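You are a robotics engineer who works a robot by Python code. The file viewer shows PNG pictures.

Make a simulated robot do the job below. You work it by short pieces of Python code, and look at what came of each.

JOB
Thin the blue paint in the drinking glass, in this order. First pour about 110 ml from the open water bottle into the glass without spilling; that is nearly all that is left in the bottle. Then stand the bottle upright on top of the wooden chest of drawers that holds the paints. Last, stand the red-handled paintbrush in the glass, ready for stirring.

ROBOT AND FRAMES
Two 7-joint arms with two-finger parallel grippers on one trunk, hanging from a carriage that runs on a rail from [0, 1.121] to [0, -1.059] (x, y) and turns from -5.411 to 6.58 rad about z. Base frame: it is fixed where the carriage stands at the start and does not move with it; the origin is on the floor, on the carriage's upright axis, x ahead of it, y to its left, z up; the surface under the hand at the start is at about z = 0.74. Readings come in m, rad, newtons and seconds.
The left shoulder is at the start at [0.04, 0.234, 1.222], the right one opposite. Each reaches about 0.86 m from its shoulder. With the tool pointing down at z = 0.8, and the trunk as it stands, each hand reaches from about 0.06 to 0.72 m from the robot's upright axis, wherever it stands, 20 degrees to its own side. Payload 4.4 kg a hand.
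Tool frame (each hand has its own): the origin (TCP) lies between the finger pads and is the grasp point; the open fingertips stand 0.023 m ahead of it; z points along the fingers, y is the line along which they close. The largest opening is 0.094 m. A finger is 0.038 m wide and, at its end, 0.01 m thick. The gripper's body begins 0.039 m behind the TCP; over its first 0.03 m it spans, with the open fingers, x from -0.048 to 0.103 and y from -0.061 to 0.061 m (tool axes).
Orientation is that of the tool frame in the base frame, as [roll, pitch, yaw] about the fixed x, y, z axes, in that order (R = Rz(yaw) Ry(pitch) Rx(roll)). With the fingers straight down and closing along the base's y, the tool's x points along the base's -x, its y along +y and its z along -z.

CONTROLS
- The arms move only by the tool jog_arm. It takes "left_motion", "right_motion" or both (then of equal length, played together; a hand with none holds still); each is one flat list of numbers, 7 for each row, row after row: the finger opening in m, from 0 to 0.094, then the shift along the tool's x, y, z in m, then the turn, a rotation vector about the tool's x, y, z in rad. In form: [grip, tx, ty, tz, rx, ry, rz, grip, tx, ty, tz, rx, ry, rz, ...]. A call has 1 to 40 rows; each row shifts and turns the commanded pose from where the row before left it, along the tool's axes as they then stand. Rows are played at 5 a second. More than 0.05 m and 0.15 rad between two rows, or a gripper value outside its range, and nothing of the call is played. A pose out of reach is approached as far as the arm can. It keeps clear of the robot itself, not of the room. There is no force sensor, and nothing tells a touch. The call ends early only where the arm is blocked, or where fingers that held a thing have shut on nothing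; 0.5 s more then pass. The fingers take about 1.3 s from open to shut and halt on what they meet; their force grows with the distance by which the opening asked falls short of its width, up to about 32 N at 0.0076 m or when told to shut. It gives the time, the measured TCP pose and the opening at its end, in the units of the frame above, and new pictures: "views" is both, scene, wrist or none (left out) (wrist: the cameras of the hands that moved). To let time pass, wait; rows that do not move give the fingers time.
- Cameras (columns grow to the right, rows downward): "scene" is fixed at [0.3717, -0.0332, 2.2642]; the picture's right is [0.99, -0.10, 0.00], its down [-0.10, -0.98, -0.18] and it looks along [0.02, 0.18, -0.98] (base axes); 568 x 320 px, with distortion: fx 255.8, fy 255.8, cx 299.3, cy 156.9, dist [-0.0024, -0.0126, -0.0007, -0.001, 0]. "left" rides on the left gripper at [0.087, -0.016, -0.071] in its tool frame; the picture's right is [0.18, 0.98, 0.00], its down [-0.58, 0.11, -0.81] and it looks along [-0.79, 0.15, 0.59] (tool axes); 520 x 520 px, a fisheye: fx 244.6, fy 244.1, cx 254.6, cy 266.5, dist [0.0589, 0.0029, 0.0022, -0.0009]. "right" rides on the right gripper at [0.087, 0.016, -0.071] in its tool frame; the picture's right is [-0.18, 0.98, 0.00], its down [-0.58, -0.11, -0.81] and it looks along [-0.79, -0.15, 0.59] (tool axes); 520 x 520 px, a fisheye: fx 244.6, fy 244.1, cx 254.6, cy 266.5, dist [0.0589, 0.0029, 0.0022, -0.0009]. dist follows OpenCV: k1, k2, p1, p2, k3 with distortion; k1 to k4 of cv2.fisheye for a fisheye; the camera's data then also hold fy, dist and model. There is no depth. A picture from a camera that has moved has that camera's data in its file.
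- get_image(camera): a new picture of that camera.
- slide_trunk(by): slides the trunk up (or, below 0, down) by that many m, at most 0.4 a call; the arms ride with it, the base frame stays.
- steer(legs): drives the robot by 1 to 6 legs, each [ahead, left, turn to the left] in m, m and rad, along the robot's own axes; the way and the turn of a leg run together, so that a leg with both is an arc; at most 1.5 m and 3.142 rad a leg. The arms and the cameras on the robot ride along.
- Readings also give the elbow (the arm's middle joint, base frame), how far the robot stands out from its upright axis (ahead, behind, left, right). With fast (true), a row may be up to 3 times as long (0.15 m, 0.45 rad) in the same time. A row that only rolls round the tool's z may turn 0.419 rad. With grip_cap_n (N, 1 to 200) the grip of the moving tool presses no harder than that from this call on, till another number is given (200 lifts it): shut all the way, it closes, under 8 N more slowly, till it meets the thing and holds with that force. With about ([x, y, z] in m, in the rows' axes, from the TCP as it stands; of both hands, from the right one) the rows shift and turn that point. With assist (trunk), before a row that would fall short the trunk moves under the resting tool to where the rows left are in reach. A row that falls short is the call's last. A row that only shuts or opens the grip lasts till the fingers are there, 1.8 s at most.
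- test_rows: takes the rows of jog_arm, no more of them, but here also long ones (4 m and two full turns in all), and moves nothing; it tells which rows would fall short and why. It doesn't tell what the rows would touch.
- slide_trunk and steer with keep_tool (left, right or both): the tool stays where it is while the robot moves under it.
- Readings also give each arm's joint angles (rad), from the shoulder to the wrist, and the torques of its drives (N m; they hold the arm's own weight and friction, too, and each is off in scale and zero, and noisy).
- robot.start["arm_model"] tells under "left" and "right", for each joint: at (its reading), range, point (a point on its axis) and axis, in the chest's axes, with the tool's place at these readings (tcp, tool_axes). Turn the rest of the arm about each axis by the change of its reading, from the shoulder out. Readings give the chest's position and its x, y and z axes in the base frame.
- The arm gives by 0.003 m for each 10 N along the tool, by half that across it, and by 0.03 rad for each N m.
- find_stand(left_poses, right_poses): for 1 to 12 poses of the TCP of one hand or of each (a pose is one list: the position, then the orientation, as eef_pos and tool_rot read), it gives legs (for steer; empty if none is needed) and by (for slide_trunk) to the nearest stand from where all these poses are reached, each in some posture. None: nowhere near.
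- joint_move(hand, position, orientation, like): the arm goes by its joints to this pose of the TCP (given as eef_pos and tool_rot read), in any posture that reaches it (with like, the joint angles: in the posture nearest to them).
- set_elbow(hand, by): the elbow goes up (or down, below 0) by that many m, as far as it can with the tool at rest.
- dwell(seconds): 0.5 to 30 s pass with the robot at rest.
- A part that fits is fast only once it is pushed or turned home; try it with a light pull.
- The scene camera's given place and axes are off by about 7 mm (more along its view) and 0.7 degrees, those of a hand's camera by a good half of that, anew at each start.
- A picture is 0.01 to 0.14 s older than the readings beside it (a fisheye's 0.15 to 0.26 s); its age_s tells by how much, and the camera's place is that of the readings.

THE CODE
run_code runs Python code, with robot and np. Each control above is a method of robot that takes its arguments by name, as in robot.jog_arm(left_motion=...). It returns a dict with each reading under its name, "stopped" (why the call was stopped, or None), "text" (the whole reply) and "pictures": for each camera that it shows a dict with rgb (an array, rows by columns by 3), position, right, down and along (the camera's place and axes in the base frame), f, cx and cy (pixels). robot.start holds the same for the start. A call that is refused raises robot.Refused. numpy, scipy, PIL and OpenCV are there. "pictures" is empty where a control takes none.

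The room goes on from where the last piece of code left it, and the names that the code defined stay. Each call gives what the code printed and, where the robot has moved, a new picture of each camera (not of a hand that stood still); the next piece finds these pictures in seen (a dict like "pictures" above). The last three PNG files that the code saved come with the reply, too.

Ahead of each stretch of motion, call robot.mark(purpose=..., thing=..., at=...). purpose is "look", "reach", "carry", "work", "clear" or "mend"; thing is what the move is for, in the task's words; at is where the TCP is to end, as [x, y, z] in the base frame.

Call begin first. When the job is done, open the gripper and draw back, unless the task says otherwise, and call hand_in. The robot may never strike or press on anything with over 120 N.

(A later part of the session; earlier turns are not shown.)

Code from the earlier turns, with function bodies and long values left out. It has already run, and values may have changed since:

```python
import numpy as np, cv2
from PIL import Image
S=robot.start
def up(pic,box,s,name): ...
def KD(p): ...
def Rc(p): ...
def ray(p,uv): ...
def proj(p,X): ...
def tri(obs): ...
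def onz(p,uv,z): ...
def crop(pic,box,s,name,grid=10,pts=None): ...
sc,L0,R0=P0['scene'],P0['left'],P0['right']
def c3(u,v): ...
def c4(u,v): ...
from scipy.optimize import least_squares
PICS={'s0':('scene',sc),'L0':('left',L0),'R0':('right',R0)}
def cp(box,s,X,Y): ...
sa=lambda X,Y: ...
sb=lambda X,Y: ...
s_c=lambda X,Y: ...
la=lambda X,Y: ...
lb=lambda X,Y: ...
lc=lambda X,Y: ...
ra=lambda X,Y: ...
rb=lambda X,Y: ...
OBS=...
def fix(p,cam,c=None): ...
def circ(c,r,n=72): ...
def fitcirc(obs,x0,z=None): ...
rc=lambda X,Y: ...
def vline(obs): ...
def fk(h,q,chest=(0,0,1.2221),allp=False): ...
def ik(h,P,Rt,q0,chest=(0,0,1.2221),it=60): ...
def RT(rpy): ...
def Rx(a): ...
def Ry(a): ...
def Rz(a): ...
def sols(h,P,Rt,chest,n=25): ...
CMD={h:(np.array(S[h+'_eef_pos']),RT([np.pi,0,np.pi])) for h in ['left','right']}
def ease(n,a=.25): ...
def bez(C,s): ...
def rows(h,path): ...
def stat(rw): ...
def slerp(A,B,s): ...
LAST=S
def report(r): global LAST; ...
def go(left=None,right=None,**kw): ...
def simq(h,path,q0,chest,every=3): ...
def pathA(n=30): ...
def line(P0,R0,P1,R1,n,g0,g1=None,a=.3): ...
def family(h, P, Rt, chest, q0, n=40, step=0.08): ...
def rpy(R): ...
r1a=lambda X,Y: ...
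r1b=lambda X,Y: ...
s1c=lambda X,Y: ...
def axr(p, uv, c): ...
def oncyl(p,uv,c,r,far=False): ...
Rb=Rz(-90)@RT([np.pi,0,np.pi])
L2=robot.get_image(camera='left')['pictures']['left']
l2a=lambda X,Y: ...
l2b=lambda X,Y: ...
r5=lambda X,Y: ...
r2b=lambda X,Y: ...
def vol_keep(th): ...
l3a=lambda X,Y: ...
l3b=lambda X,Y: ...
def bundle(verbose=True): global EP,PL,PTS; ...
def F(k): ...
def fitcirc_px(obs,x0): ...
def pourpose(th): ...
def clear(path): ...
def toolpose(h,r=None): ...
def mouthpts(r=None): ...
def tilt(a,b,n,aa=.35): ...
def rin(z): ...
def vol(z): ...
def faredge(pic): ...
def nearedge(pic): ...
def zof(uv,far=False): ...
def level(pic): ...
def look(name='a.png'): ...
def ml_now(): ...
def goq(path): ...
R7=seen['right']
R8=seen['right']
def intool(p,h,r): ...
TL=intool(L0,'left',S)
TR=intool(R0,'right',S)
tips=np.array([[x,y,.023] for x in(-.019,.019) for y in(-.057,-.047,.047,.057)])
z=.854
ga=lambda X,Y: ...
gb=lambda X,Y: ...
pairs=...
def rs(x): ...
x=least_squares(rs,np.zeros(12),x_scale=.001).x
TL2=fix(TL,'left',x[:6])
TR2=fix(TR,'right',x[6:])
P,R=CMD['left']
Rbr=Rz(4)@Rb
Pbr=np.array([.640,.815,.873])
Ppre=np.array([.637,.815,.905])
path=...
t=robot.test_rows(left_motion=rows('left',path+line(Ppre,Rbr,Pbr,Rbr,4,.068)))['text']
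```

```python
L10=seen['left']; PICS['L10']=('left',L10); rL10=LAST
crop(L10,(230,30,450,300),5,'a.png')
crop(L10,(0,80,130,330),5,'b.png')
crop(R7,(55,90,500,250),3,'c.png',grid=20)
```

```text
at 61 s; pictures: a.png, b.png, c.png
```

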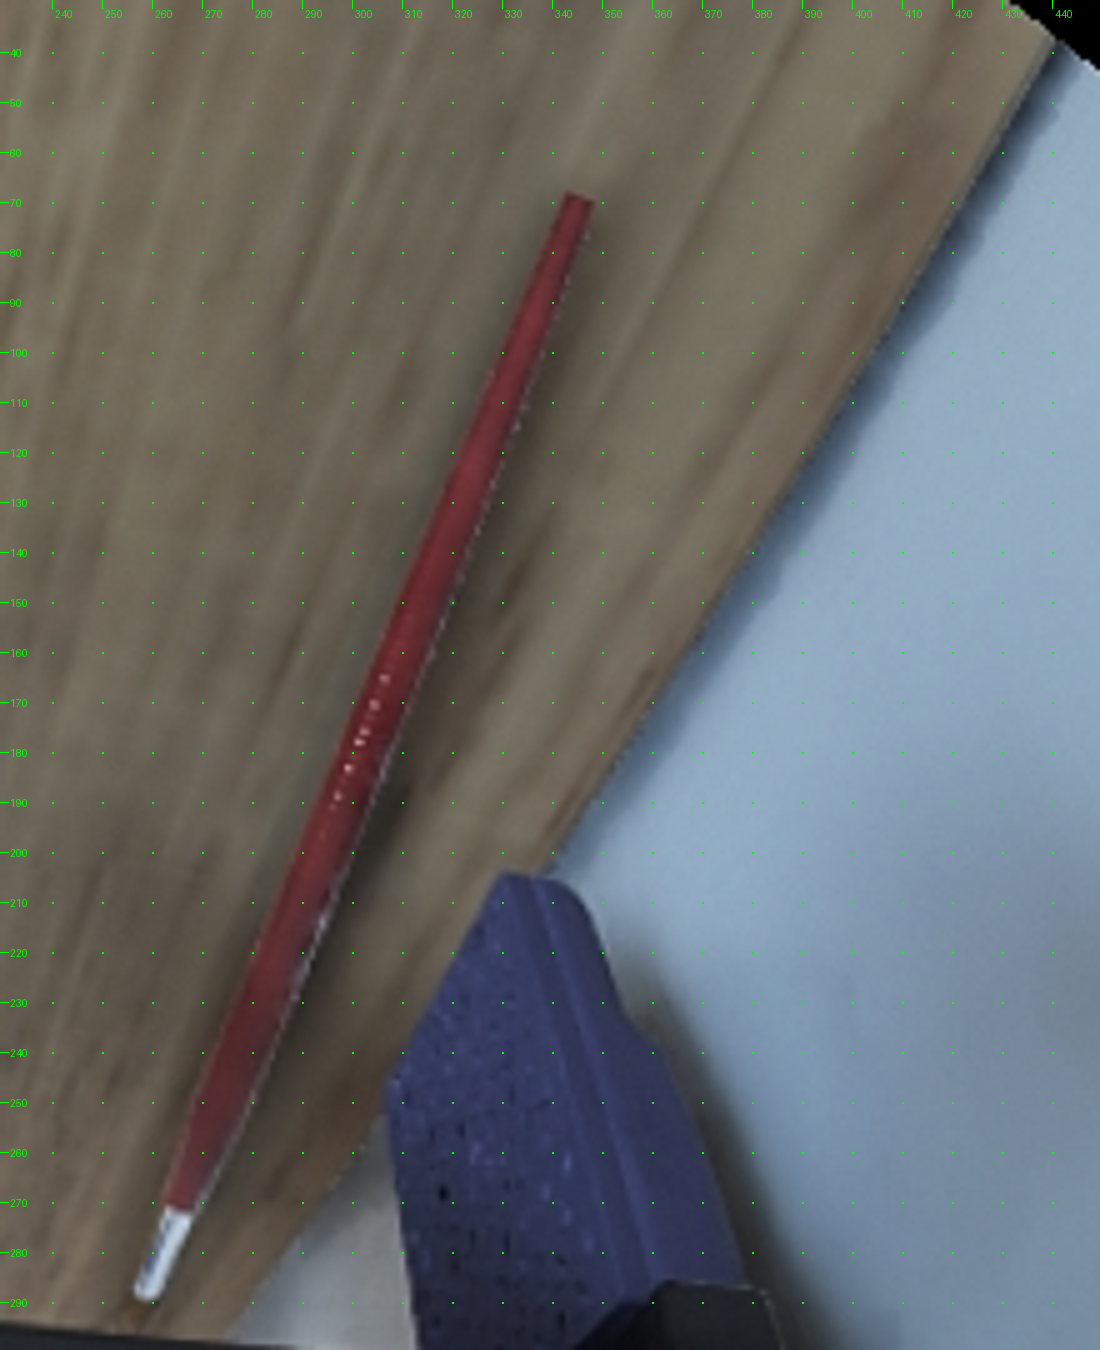

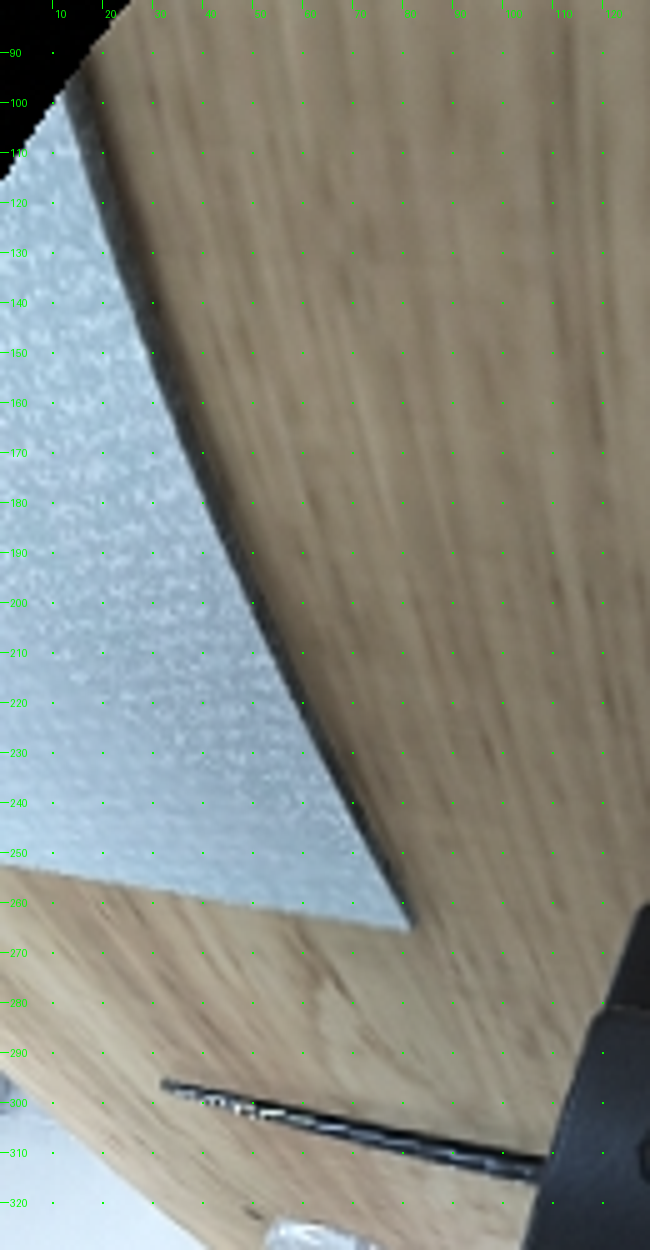

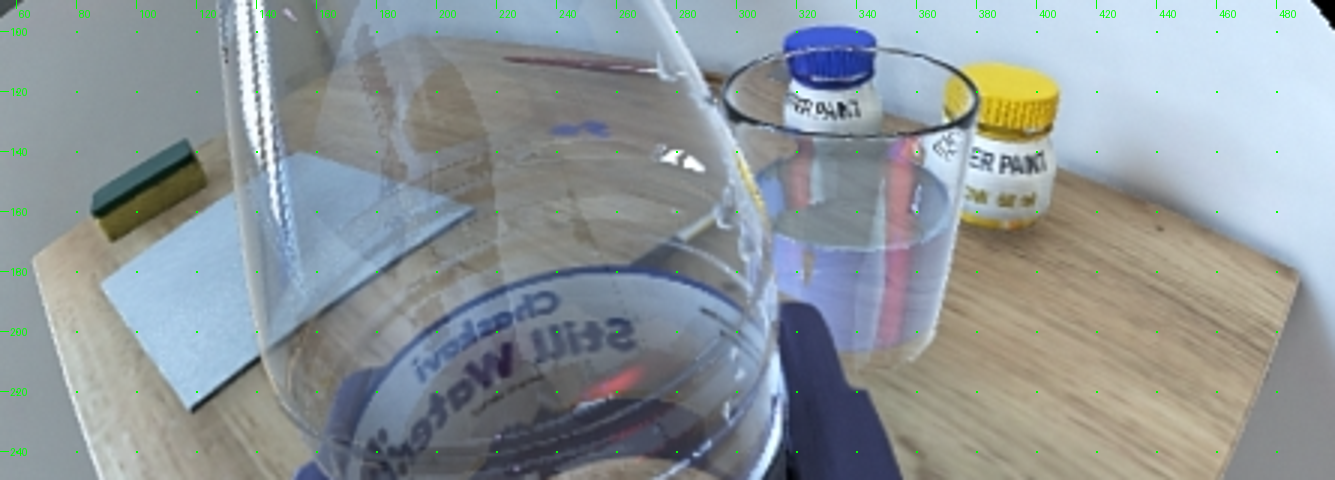

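```python
ta=lambda X,Y:cp((230,30),5,X,Y); tb=lambda X,Y:cp((0,80),5,X,Y); r7=lambda X,Y:cp((55,90),3,X,Y)
PICS['R7']=('right',R7)
OBS['rferr'][0]['L10']=ta(179,1212); OBS['rferr2'][0]['L10']=ta(147,1293); OBS['cl1'][0]['L10']=tb(412,932); OBS['bend'][0]['L10']=tb(162,1085); OBS['knot'][0]['L10']=tb(254,1212)
OBS['rend']=({'L10':ta(580,196),'L2':cp((165,215),14,1255,252)},None)
OBS['cBR'][0]['R7']=r7(1300,270); OBS['cFL'][0]['R7']=r7(30,260); OBS['cl3'][0]['R7']=r7(102,284); OBS['cl4'][0]['R7']=r7(191,408); OBS['ylid'][0]['R7']=r7(1004,80); OBS['blid'][0]['R7']=r7(829,38)
bundle(['cBR','cBL','rferr','rferr2','rtip','rend','bend','cl1'])
zc=PL['chest']
print('edge',[onz(F('L10'),ta(*u),zc) for u in [(1052,42),(855,380),(700,630),(545,865),(300,1225)]])
for a,b in [((565,193),(593,205)),((481,400),(520,414)),((403,600),(448,616)),((360,705),(408,724)),((322,800),(370,820)),((280,900),(326,920)),((235,1000),(283,1022)),((195,1100),(240,1120))]:
    A=onz(F('L10'),ta(*a),zc+.004);B=onz(F('L10'),ta(*b),zc+.004); o,d1=ray(F('L10'),ta(*a)); o,d2=ray(F('L10'),ta(*b))
    print((A+B)/2,'dia',round(np.linalg.norm(d1-d2)*np.linalg.norm((A+B)/2-o),4))
```

```text
s0 rms 0.26 {'cFR': (-0.1, -0.9)} None
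L0 rms 0.29 {'m3': (0.1, 0.8), 'bferr': (0.8, -0.9)} [-0.0002 -0.0001  0.0001  0.0005 -0.0008 -0.0013]
R0 rms 0.24 {} [ 0.0001 -0.0001 -0.     -0.     -0.0004  0.0004]
R1 rms 0.31 {} [ 0.0005 -0.0007  0.0005  0.0005  0.0007  0.0004]
R2 rms 0.08 {} [-0.0003  0.0004 -0.0005 -0.0002 -0.0005 -0.0003]
L2 rms 0.22 {} [ 0.0007  0.0003 -0.0001 -0.0006  0.0016  0.0004]
R5 rms 0.2 {} [-0.0008 -0.001   0.0008  0.0008 -0.0014 -0.0007]
L3 rms 0.29 {'cBR': (-0.9, 0.7)} [ 0.0003 -0.0006 -0.0002  0.0001 -0.0009  0.0006]
L10 rms 0.13 {} [-0.0006  0.0007  0.0001 -0.0007  0.0001 -0.0003]
R7 rms 0.3 {} [ 0.0009  0.0012 -0.001  -0.0009  0.0015  0.0009]
{'scene': array([ 0.0008, -0.0046,  0.0171,  0.0108,  0.0047,  0.0015]), 'left': array([ 0.0015,  0.0022, -0.0019, -0.0094, -0.0015, -0.0059]), 'right': array([ 0.0034, -0.0017, -0.0042,  0.0013, -0.0019,  0.0075])}
{'chest': 0.8491, 'cloth': 0.8532, 'lid': 0.9113, 'mini': 0.8791, 'table': 0.74} [0.0012 0.0012 0.0012 0.0013 0.0015]
cBR [0.6968 0.3315 0.8482]
cBL [0.6978 1.1287 0.849 ]
rferr [0.6682 0.7294 0.858 ]
rferr2 [0.6709 0.6984 0.857 ]
rtip [0.673  0.6704 0.8558]
rend [0.6592 0.8936 0.8523]
bend [0.3473 0.5587 0.8515]
cl1 [0.4852 0.6833 0.8534]
edge [array([0.6981, 0.9312, 0.8491]), array([0.698 , 0.8888, 0.8491]), array([0.6978, 0.8535, 0.8491]), array([0.6972, 0.813 , 0.8491]), array([0.6963, 0.7188, 0.8491])]
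[0.659  0.8934 0.8531] dia 0.0029
[0.6606 0.8706 0.8531] dia 0.0042
[0.6627 0.8458 0.8531] dia 0.0054
[0.6638 0.8308 0.8531] dia 0.0062
[0.6648 0.8158 0.8531] dia 0.0067
[0.6657 0.798  0.8531] dia 0.0069
[0.6666 0.7771 0.8531] dia 0.008
[0.668  0.7528 0.8531] dia 0.0082
at 61 s; pictures: none, as the robot has not moved
```

```python
P,R=CMD['left']; Pbr=np.array([.6415,.812,.8730])
path=[(.068,bez([P,[Pbr[0],Pbr[1],.892],Pbr],s),Rbr) for s in ease(7,.45)]
r=go(left=path)
L11=robot.get_image(camera='left')['pictures']['left']
crop(L11,(150,100,420,310),5,'a.png')
```

```text
stopped None clock 62.7 robot [0.0027, 0.4173, 0.002] chest [-0.0002, 0.42, 1.2228]
left [0.6414, 0.8122, 0.8724] dP [-0.0001  0.0002 -0.0006] dR [-0.0018 -0.0027  0.0014] w 0.069 
   q [1.018, 0.634, -0.981, 0.967, 1.08, -1.504, -1.283] elbow [0.3178, 0.8564, 1.0677] tq [20.05, 5.31, 6.83, 3.58, -0.02, 0.0, 0.05]
right [0.2819, 0.3394, 0.956] dP [ 0.0005  0.0031 -0.0002] dR [ 0.0058 -0.0003 -0.0022] w 0.094 
   q [-0.166, 0.805, -0.843, 2.445, -0.822, -0.284, -1.972] elbow [0.0162, -0.0699, 0.9457] tq [3.57, 6.38, 2.5, 8.65, -0.6, 0.25, 0.3]
at 63 s; pictures: scene, left, a.png
```

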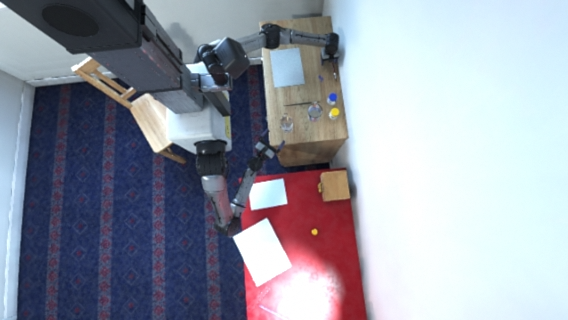

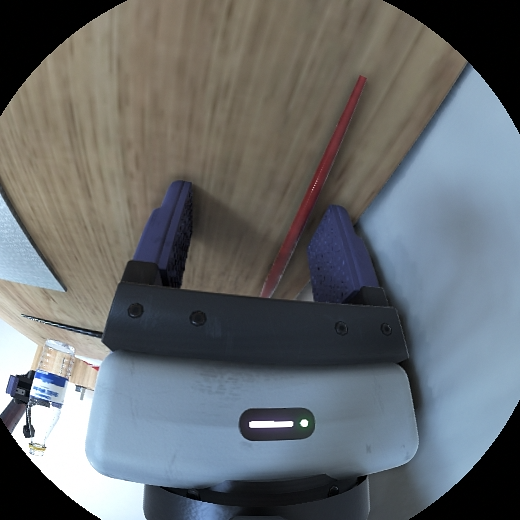

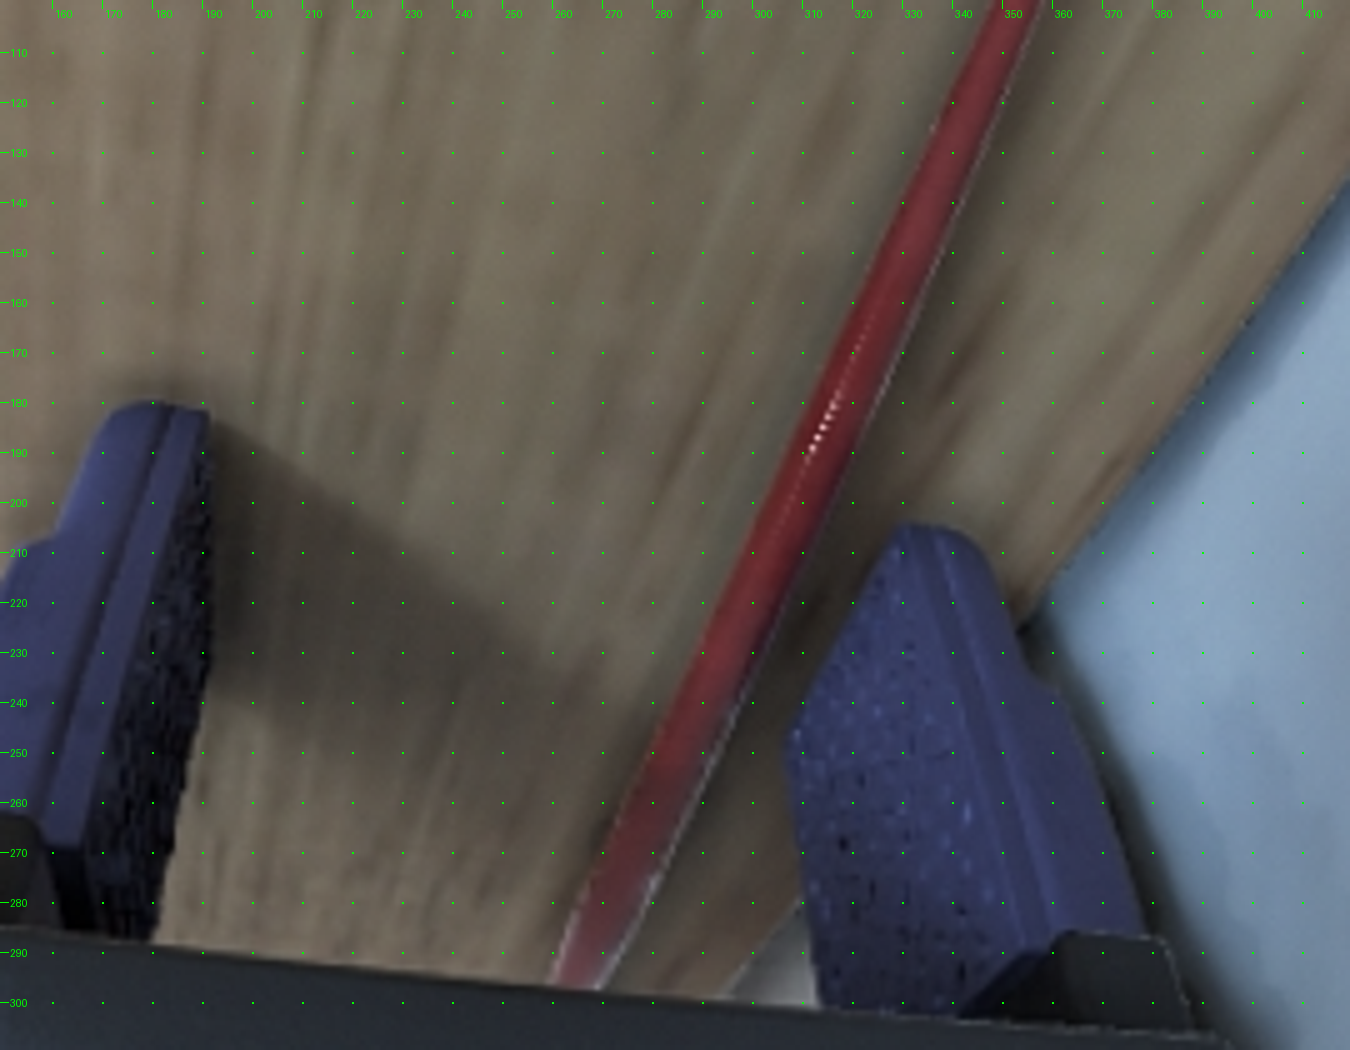

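```python
r=go(left=[(g,Pbr,Rbr) for g in [.058,.050,.042,.034,.026,.018,0.0]],grip_cap_n=14)
L12=robot.get_image(camera='left')['pictures']['left']
crop(L12,(170,40,360,310),4,'a.png')
```

```text
stopped None clock 66.6 robot [0.0027, 0.4173, 0.002] chest [-0.0002, 0.42, 1.2228]
left [0.6414, 0.8123, 0.8724] dP [-0.0001  0.0003 -0.0006] dR [ 0.0002 -0.0026  0.0014] w 0.006 
   q [1.018, 0.634, -0.981, 0.967, 1.08, -1.504, -1.283] elbow [0.3178, 0.8564, 1.0677] tq [20.25, 5.25, 6.86, 3.31, -0.02, -0.01, 0.0]
right [0.2818, 0.3394, 0.956] dP [ 0.0004  0.0031 -0.0002] dR [ 0.0048 -0.0002  0.0048] w 0.094 
   q [-0.166, 0.805, -0.843, 2.445, -0.822, -0.284, -1.972] elbow [0.0162, -0.0699, 0.9457] tq [3.53, 6.21, 2.46, 8.71, -0.59, 0.23, 0.32]
at 67 s; pictures: scene, left, a.png
```

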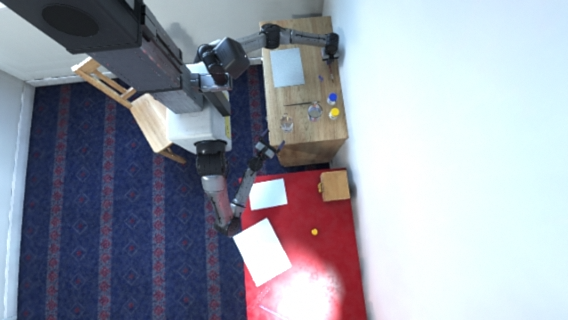

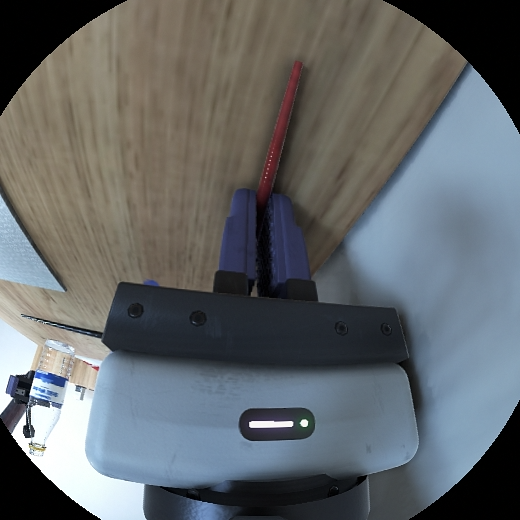

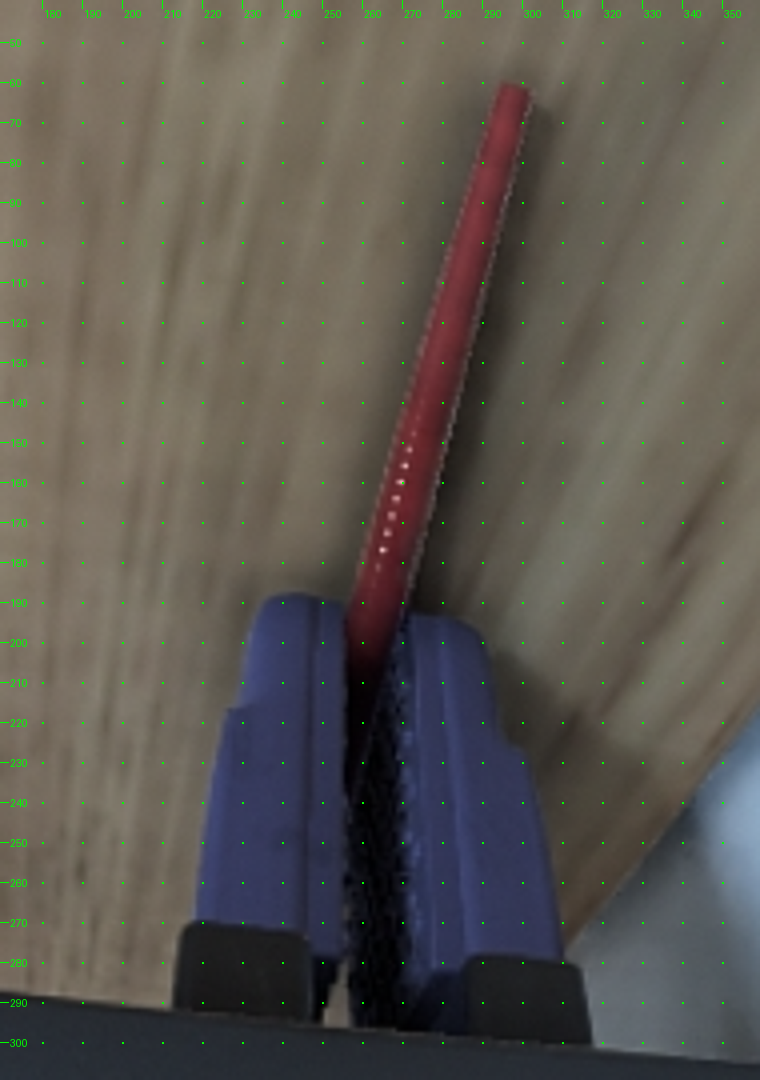

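```python
TLc=intool(L12,'left',LAST)
o,d=ray(TLc,cp((170,40),4,517,87)); END=o+d*(.0203-o[2])/d[2]; print('end in tool',END)
o,d=ray(TLc,cp((170,40),4,381,590)); MID=o+d*(.0195-o[2])/d[2]; print('mid',MID)
TIP=np.array([END[0]-.2237,0,.0166]); print(TIP)
beta=-30; u=np.array([np.cos(np.radians(beta)),np.sin(np.radians(beta)),0]); Rin=Rz(beta-90)@Rx(58)@Rb
GC=np.array([.5157,.4778,.9405])
def tippose(uo,z,R=None):
    R=Rin if R is None else R
    return np.array([GC[0],GC[1],z])+uo*u-R@TIP
Ph=tippose(-.004,.968); Pin=tippose(-.025,.8625); print(Ph,Pin)
P,R=CMD['left']
def sm(x): x=np.clip(x,0,1); return x*x*(3-2*x)
path=[(0.0,bez([P,P+[-.02,0,.10],[.55,.66,1.11],Ph+[0,.03,.03],Ph],s),Rz(4+(beta-94)*sm((s-.1)/.9))@Rx(58*sm((s-.06)/.85))@Rb) for s in ease(33,.2)]
ins=line(Ph,Rin,Pin,Rin,12,0.0)
print(stat(rows('left',path)),robot.test_rows(left_motion=rows('left',path+ins[2::3]))['text'])
HL=np.array([[x,y,z] for x in(-.048,.028) for y in(-.047,.047) for z in(-.039,-.1)]+[[.095+a,-.016+b,-.075+c] for a in(-.025,.025) for b in(-.025,.025) for c in(-.025,.025)]+[END])
for g,p,R_ in (path+ins)[::2]:
    W=p+HL@R_.T; w=p-.162*R_[:,2]; print(p.round(3),'tip',(p+R_@TIP).round(3),'max x',W[:,0].max().round(3),'wrist',w.round(3),'to bottle',np.linalg.norm(w[:2]-[.356,.422]).round(3))
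q=simq('left',path+ins,LAST['left_joint angles'],(0,.42,1.2228),4)
```

```text
end in tool [0.0777 0.0001 0.0203]
mid [0.0217 0.0003 0.0195]
[-0.146   0.      0.0166]
[0.567  0.4482 1.1006] [0.5488 0.4587 0.9951]
(33, np.float64(0.0212), np.float64(0.142)) every row is in reach
[0.641 0.812 0.875] tip [0.651 0.666 0.858] max x 0.691 wrist [0.641 0.812 1.037] to bottle 0.483
[0.638 0.811 0.888] tip [0.648 0.665 0.871] max x 0.688 wrist [0.638 0.811 1.05 ] to bottle 0.48
[0.632 0.804 0.912] tip [0.642 0.659 0.895] max x 0.682 wrist [0.632 0.804 1.074] to bottle 0.471
[0.622 0.79  0.942] tip [0.628 0.645 0.919] max x 0.671 wrist [0.623 0.783 1.104] to bottle 0.449
[0.612 0.768 0.972] tip [0.604 0.625 0.939] max x 0.661 wrist [0.611 0.751 1.133] to bottle 0.416
[0.602 0.741 1.   ] tip [0.572 0.605 0.954] max x 0.652 wrist [0.595 0.709 1.159] to bottle 0.374
[0.593 0.71  1.027] tip [0.539 0.588 0.965] max x 0.641 wrist [0.572 0.664 1.181] to bottle 0.325
[0.584 0.676 1.05 ] tip [0.509 0.576 0.973] max x 0.644 wrist [0.543 0.621 1.197] to bottle 0.273
[0.577 0.64  1.07 ] tip [0.488 0.568 0.978] max x 0.641 wrist [0.51  0.585 1.207] to bottle 0.224
[0.572 0.603 1.087] tip [0.479 0.561 0.981] max x 0.639 wrist [0.478 0.561 1.212] to bottle 0.185
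[0.569 0.567 1.099] tip [0.48  0.551 0.982] max x 0.636 wrist [0.454 0.547 1.212] to bottle 0.159
[0.567 0.533 1.107] tip [0.488 0.537 0.983] max x 0.631 wrist [0.44  0.54  1.208] to bottle 0.145
[0.566 0.502 1.111] tip [0.499 0.52  0.981] max x 0.625 wrist [0.437 0.536 1.203] to bottle 0.14
[0.566 0.477 1.11 ] tip [0.507 0.502 0.978] max x 0.62 wrist [0.44  0.531 1.197] to bottle 0.138
[0.567 0.459 1.107] tip [0.511 0.489 0.974] max x 0.618 wrist [0.446 0.524 1.193] to bottle 0.136
[0.567 0.45  1.102] tip [0.512 0.482 0.97 ] max x 0.618 wrist [0.448 0.519 1.188] to bottle 0.133
[0.567 0.448 1.101] tip [0.512 0.48  0.968] max x 0.618 wrist [0.448 0.517 1.186] to bottle 0.132
[0.565 0.449 1.091] tip [0.511 0.481 0.959] max x 0.616 wrist [0.446 0.518 1.177] to bottle 0.132
[0.562 0.451 1.07 ] tip [0.507 0.483 0.938] max x 0.612 wrist [0.443 0.52  1.156] to bottle 0.131
[0.558 0.453 1.048] tip [0.503 0.485 0.915] max x 0.608 wrist [0.439 0.522 1.134] to bottle 0.13
[0.554 0.456 1.025] tip [0.499 0.487 0.893] max x 0.605 wrist [0.435 0.524 1.111] to bottle 0.129
[0.55  0.458 1.004] tip [0.496 0.489 0.872] max x 0.601 wrist [0.431 0.526 1.09 ] to bottle 0.129
[0.549 0.459 0.995] tip [0.494 0.49  0.862] max x 0.599 wrist [0.43  0.527 1.081] to bottle 0.129
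0 [0.641 0.812 0.875] [ 1.02  0.64 -0.98  0.97  1.08 -1.51 -1.28] [0.32 0.86 1.07] 0.0
4 [0.632 0.804 0.912] [ 1.03  0.69 -0.97  1.11  1.1  -1.59 -1.21] [0.31 0.87 1.08] 0.0
8 [0.612 0.768 0.972] [ 1.09  0.72 -1.01  1.35  1.07 -1.75 -1.14] [0.31 0.88 1.1 ] 0.0
12 [0.593 0.71  1.027] [ 1.19  0.7  -1.12  1.6   0.98 -1.88 -1.26] [0.33 0.87 1.12] 0.0
16 [0.577 0.64  1.07 ] [ 1.29  0.66 -1.24  1.84  0.82 -1.87 -1.49] [0.34 0.86 1.15] 0.0
20 [0.569 0.567 1.099] [ 1.34  0.64 -1.33  2.02  0.65 -1.66 -1.73] [0.35 0.85 1.16] 0.0
24 [0.566 0.502 1.111] [ 1.34  0.63 -1.36  2.07  0.55 -1.33 -1.94] [0.35 0.85 1.16] 0.0
28 [0.567 0.459 1.107] [ 1.33  0.59 -1.37  2.02  0.58 -1.11 -2.09] [0.36 0.84 1.15] 0.0
32 [0.567 0.448 1.101] [ 1.33  0.57 -1.38  2.    0.58 -1.09 -2.1 ] [0.36 0.83 1.15] 0.0
36 [0.562 0.451 1.07 ] [ 1.27  0.58 -1.41  2.01  0.5  -1.06 -2.08] [0.36 0.83 1.13] 0.0
40 [0.554 0.456 1.025] [ 1.18  0.59 -1.44  2.01  0.39 -1.02 -2.05] [0.34 0.84 1.1 ] 0.0
44 [0.549 0.459 0.995] [ 1.13  0.6  -1.45  2.    0.32 -0.99 -2.03] [0.34 0.84 1.09] 0.0
at 67 s; pictures: scene
```

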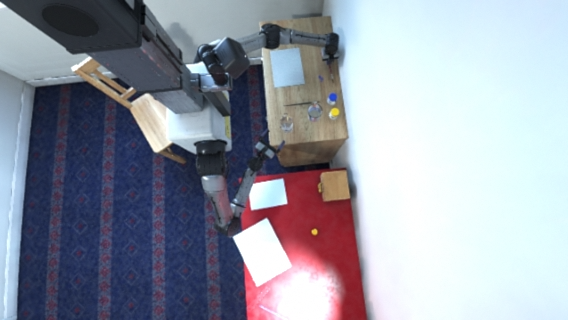

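```python
robot.mark(purpose='carry',thing='red-handled paintbrush into the drinking glass',at=Pin.tolist())
r=go(left=path)
R9=robot.get_image(camera='right')['pictures']['right']; L13=robot.get_image(camera='left')['pictures']['left']; s2=robot.get_image(camera='scene')['pictures']['scene']
def brushpts():
    p,R=toolpose('left'); return p+np.array([TIP+(END-TIP)*s for s in np.linspace(0,1,9)])@R.T
crop(R9,(255,0,400,185),6,'a.png',pts=proj(fix(R9,'right'),np.concatenate([brushpts(),circ(GC,.0393,16)])))
crop(L13,(170,40,360,320),4,'b.png',pts=proj(fix(L13,'left'),np.concatenate([brushpts(),circ(GC,.0393,16)])))
```

```text
stopped None clock 73.4 robot [0.0027, 0.4173, 0.002] chest [-0.0003, 0.42, 1.2227]
left [0.5658, 0.4485, 1.1004] dP [-0.0012  0.0003 -0.0002] dR [-0.0028  0.0031 -0.0028] w 0.0063 
   q [1.4, 0.578, -1.471, 2.002, 0.583, -1.049, -2.033] elbow [0.3644, 0.8329, 1.1702] tq [18.13, 0.28, 10.0, 0.7, -0.77, 0.44, 0.03]
right [0.2818, 0.3391, 0.9559] dP [ 0.0004  0.0028 -0.0003] dR [ 0.0058 -0.0002 -0.0012] w 0.094 
   q [-0.168, 0.805, -0.841, 2.445, -0.822, -0.283, -1.972] elbow [0.0162, -0.0699, 0.9457] tq [3.67, 6.35, 2.28, 8.72, -0.62, 0.21, 0.3]
at 73 s; pictures: scene, left, a.png, b.png
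```

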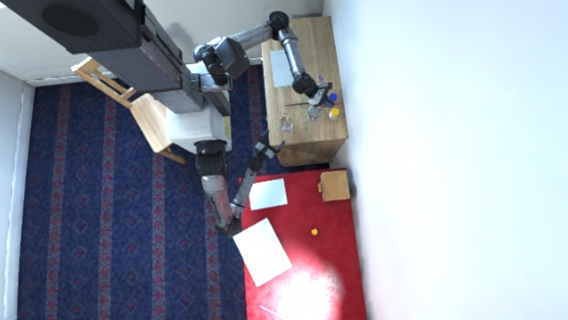

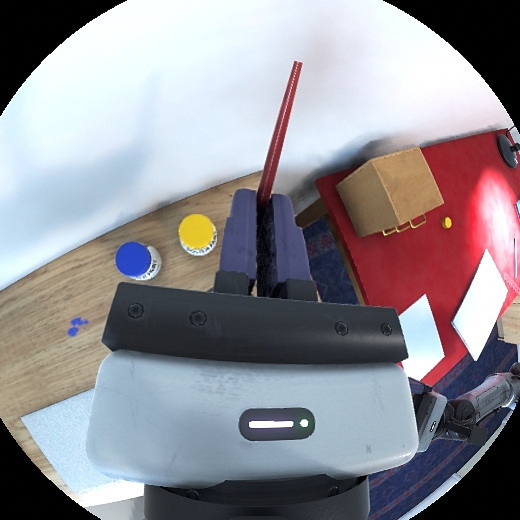

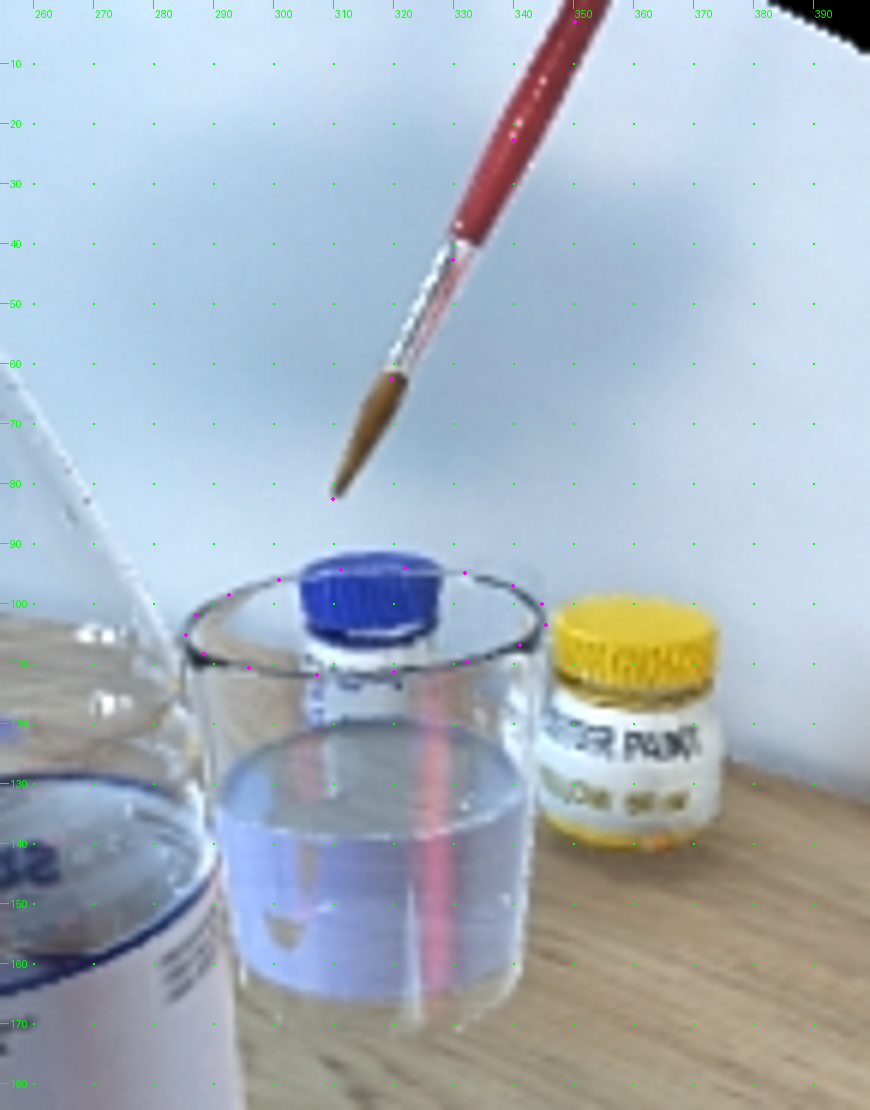

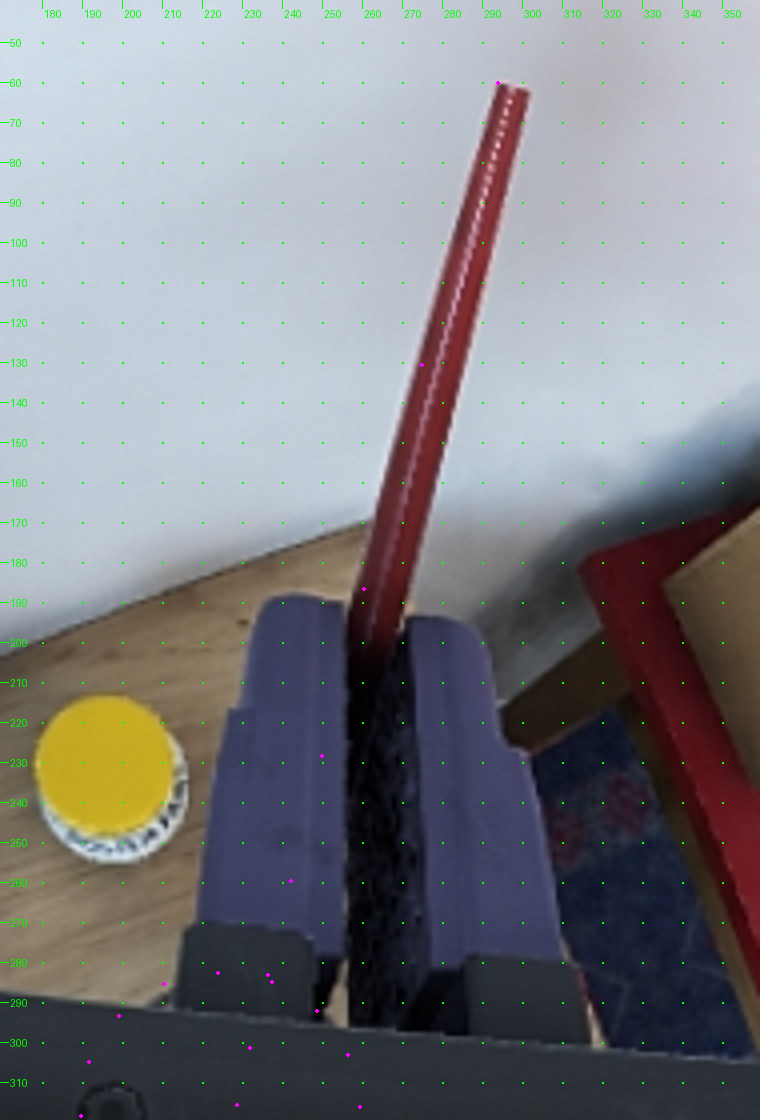

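```python
F9=fix(R9,'right'); q9=lambda X,Y:cp((255,0),6,X,Y)
print('floor',oncyl(F9,q9(370,998),GC,.0332),'level near',oncyl(F9,q9(370,838),GC,.0358),'far',oncyl(F9,q9(370,722),GC,.0358,True))
Pin=tippose(-.024,.8615)
r=go(left=line(Ph,Rin,Pin,Rin,14,0.0,a=.4))
R10=robot.get_image(camera='right')['pictures']['right']
crop(R10,(225,0,420,185),6,'a.png')
```

```text
floor [0.4876 0.4602 0.8602] level near [0.4864 0.4573 0.9024] far [0.5438 0.5    0.9014]
stopped None clock 76.7 robot [0.0027, 0.4173, 0.002] chest [-0.0002, 0.4199, 1.2227]
left [0.5501, 0.4584, 0.9949] dP [0.0004 0.0002 0.0008] dR [-0.001   0.0032  0.0027] w 0.0063 
   q [1.197, 0.6, -1.539, 1.988, 0.314, -0.965, -1.955] elbow [0.3437, 0.8386, 1.1069] tq [17.49, 0.68, 9.62, 2.65, -0.62, 0.32, -0.02]
right [0.2819, 0.339, 0.9559] dP [ 0.0005  0.0027 -0.0003] dR [ 0.0068 -0.0003  0.0018] w 0.094 
   q [-0.168, 0.805, -0.841, 2.445, -0.822, -0.283, -1.972] elbow [0.0162, -0.0699, 0.9457] tq [3.35, 6.01, 2.44, 8.66, -0.59, 0.23, 0.31]
at 77 s; pictures: scene, left, a.png
```

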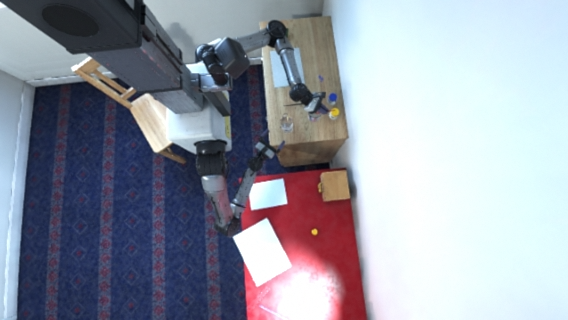

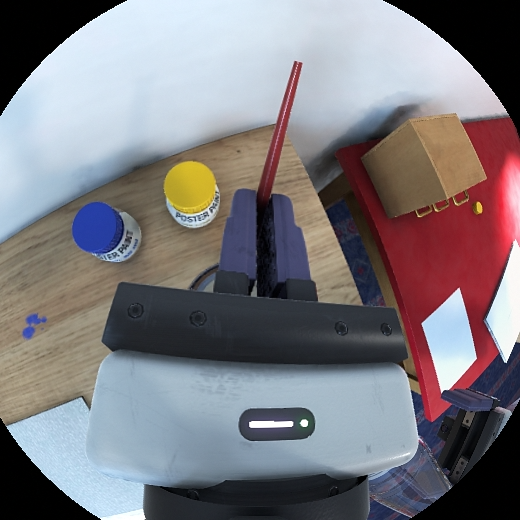

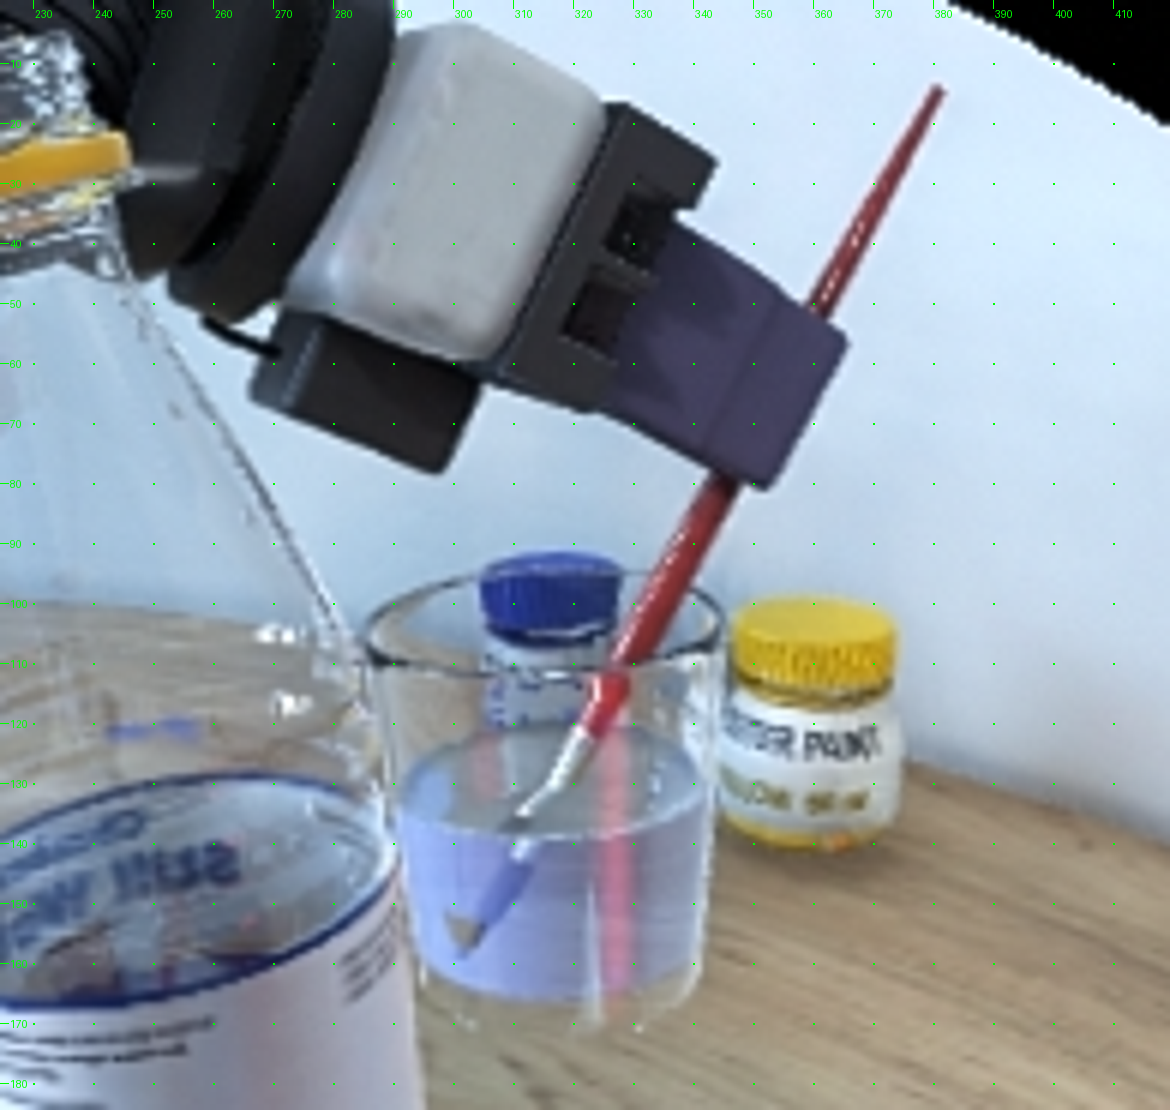

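```python
print('ml',vol(.9019))
Pe=np.array([.49,.59,1.12])
path=[(g,Pin,Rin) for g in [.013,.02]]+[(.02+.06*min(1,s*1.5),bez([Pin,Pin-Rin[:,2]*.04+[0,0,.03],Pe],s),Rin) for s in ease(13,.4)]
t=robot.test_rows(left_motion=rows('left',path))['text']; print(t); assert t.startswith('every row')
robot.mark(purpose='clear',thing='red-handled paintbrush',at=Pe.tolist())
r=go(left=path)
R11=robot.get_image(camera='right')['pictures']['right']; s3=robot.get_image(camera='scene')['pictures']['scene']
crop(R11,(80,0,460,290),3,'a.png',grid=0)
a=np.concatenate([sc['rgb'][5:300,230:370],s3['rgb'][5:300,230:370]],1); Image.fromarray(a).resize((a.shape[1]*4,a.shape[0]*4),Image.BICUBIC).save('b.png')
```

```text
ml 112.4067789717994
every row is in reach
stopped None clock 82.7 robot [0.0027, 0.4173, 0.002] chest [-0.0002, 0.42, 1.2227]
left [0.4903, 0.5901, 1.1211] dP [0.0003 0.0001 0.0011] dR [ 0.0023  0.0002 -0.0004] w 0.0798 
   q [1.428, 1.042, -1.459, 2.344, 0.695, -0.948, -2.11] elbow [0.2529, 0.9603, 1.1953] tq [13.27, 1.16, 8.86, 0.03, -0.69, 0.44, 0.05]
right [0.2819, 0.339, 0.9559] dP [ 0.0005  0.0027 -0.0003] dR [ 0.0038 -0.0002  0.0008] w 0.094 
   q [-0.168, 0.805, -0.841, 2.445, -0.822, -0.283, -1.972] elbow [0.0162, -0.0699, 0.9457] tq [3.44, 5.69, 2.43, 8.77, -0.61, 0.22, 0.29]
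at 83 s; pictures: scene, left, a.png, b.png
```

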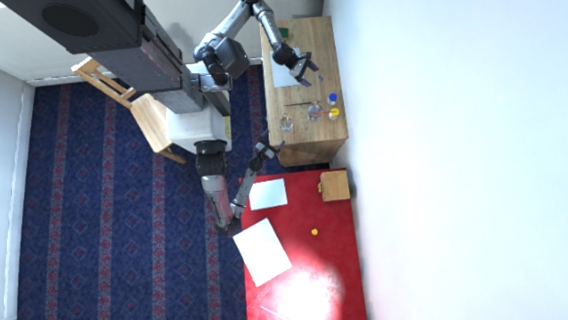

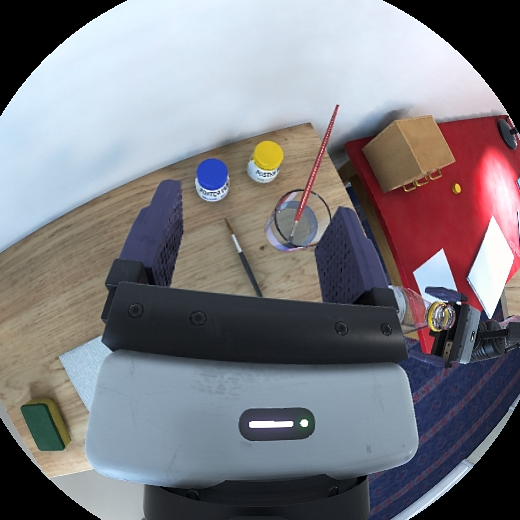

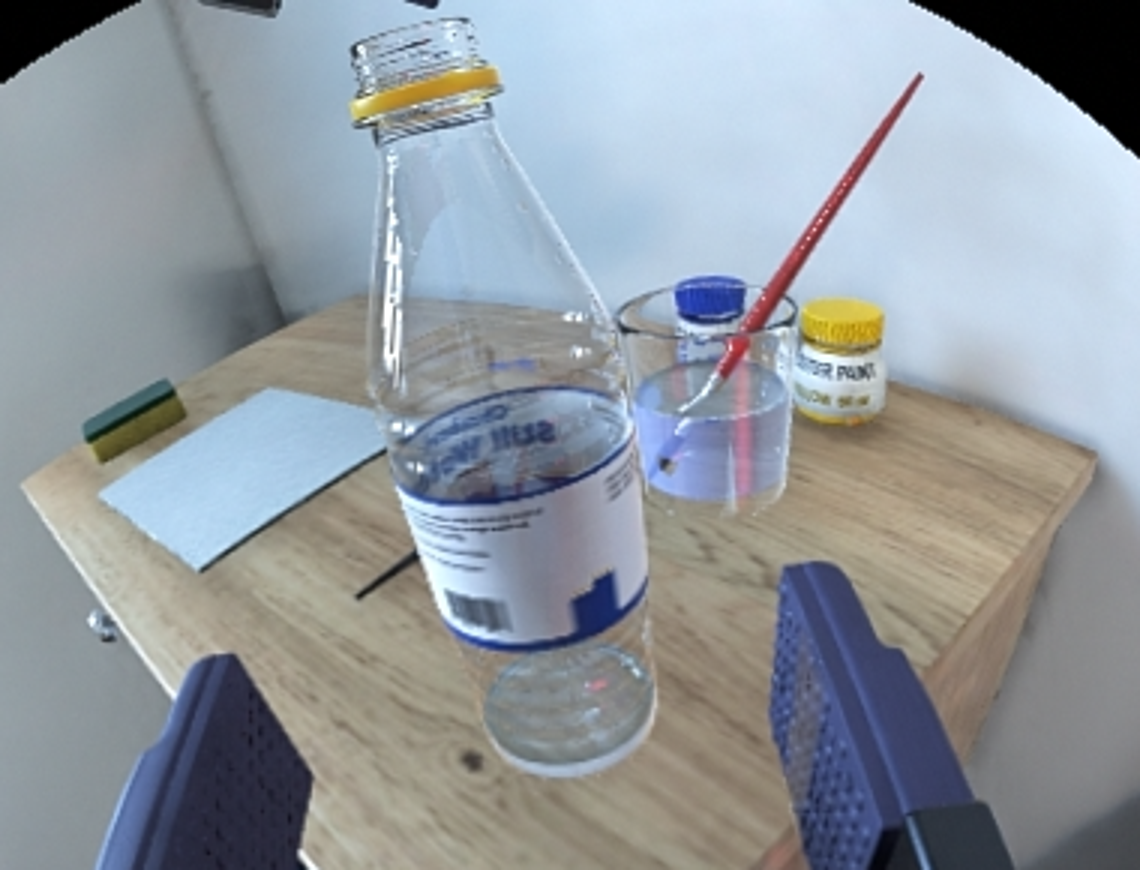

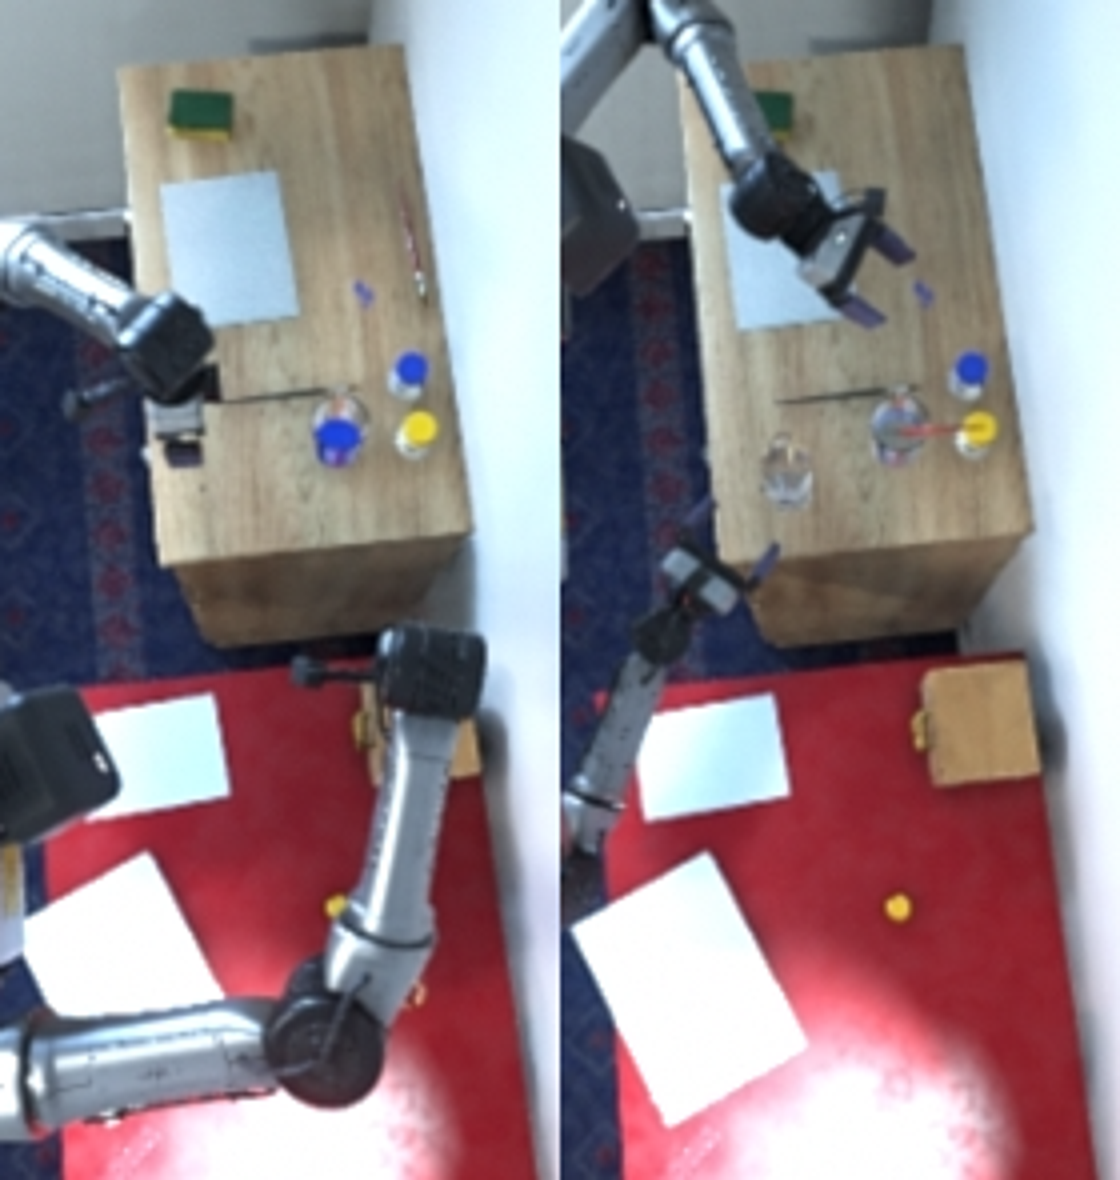

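Request:
hand_in()

```text
Handed in.
```

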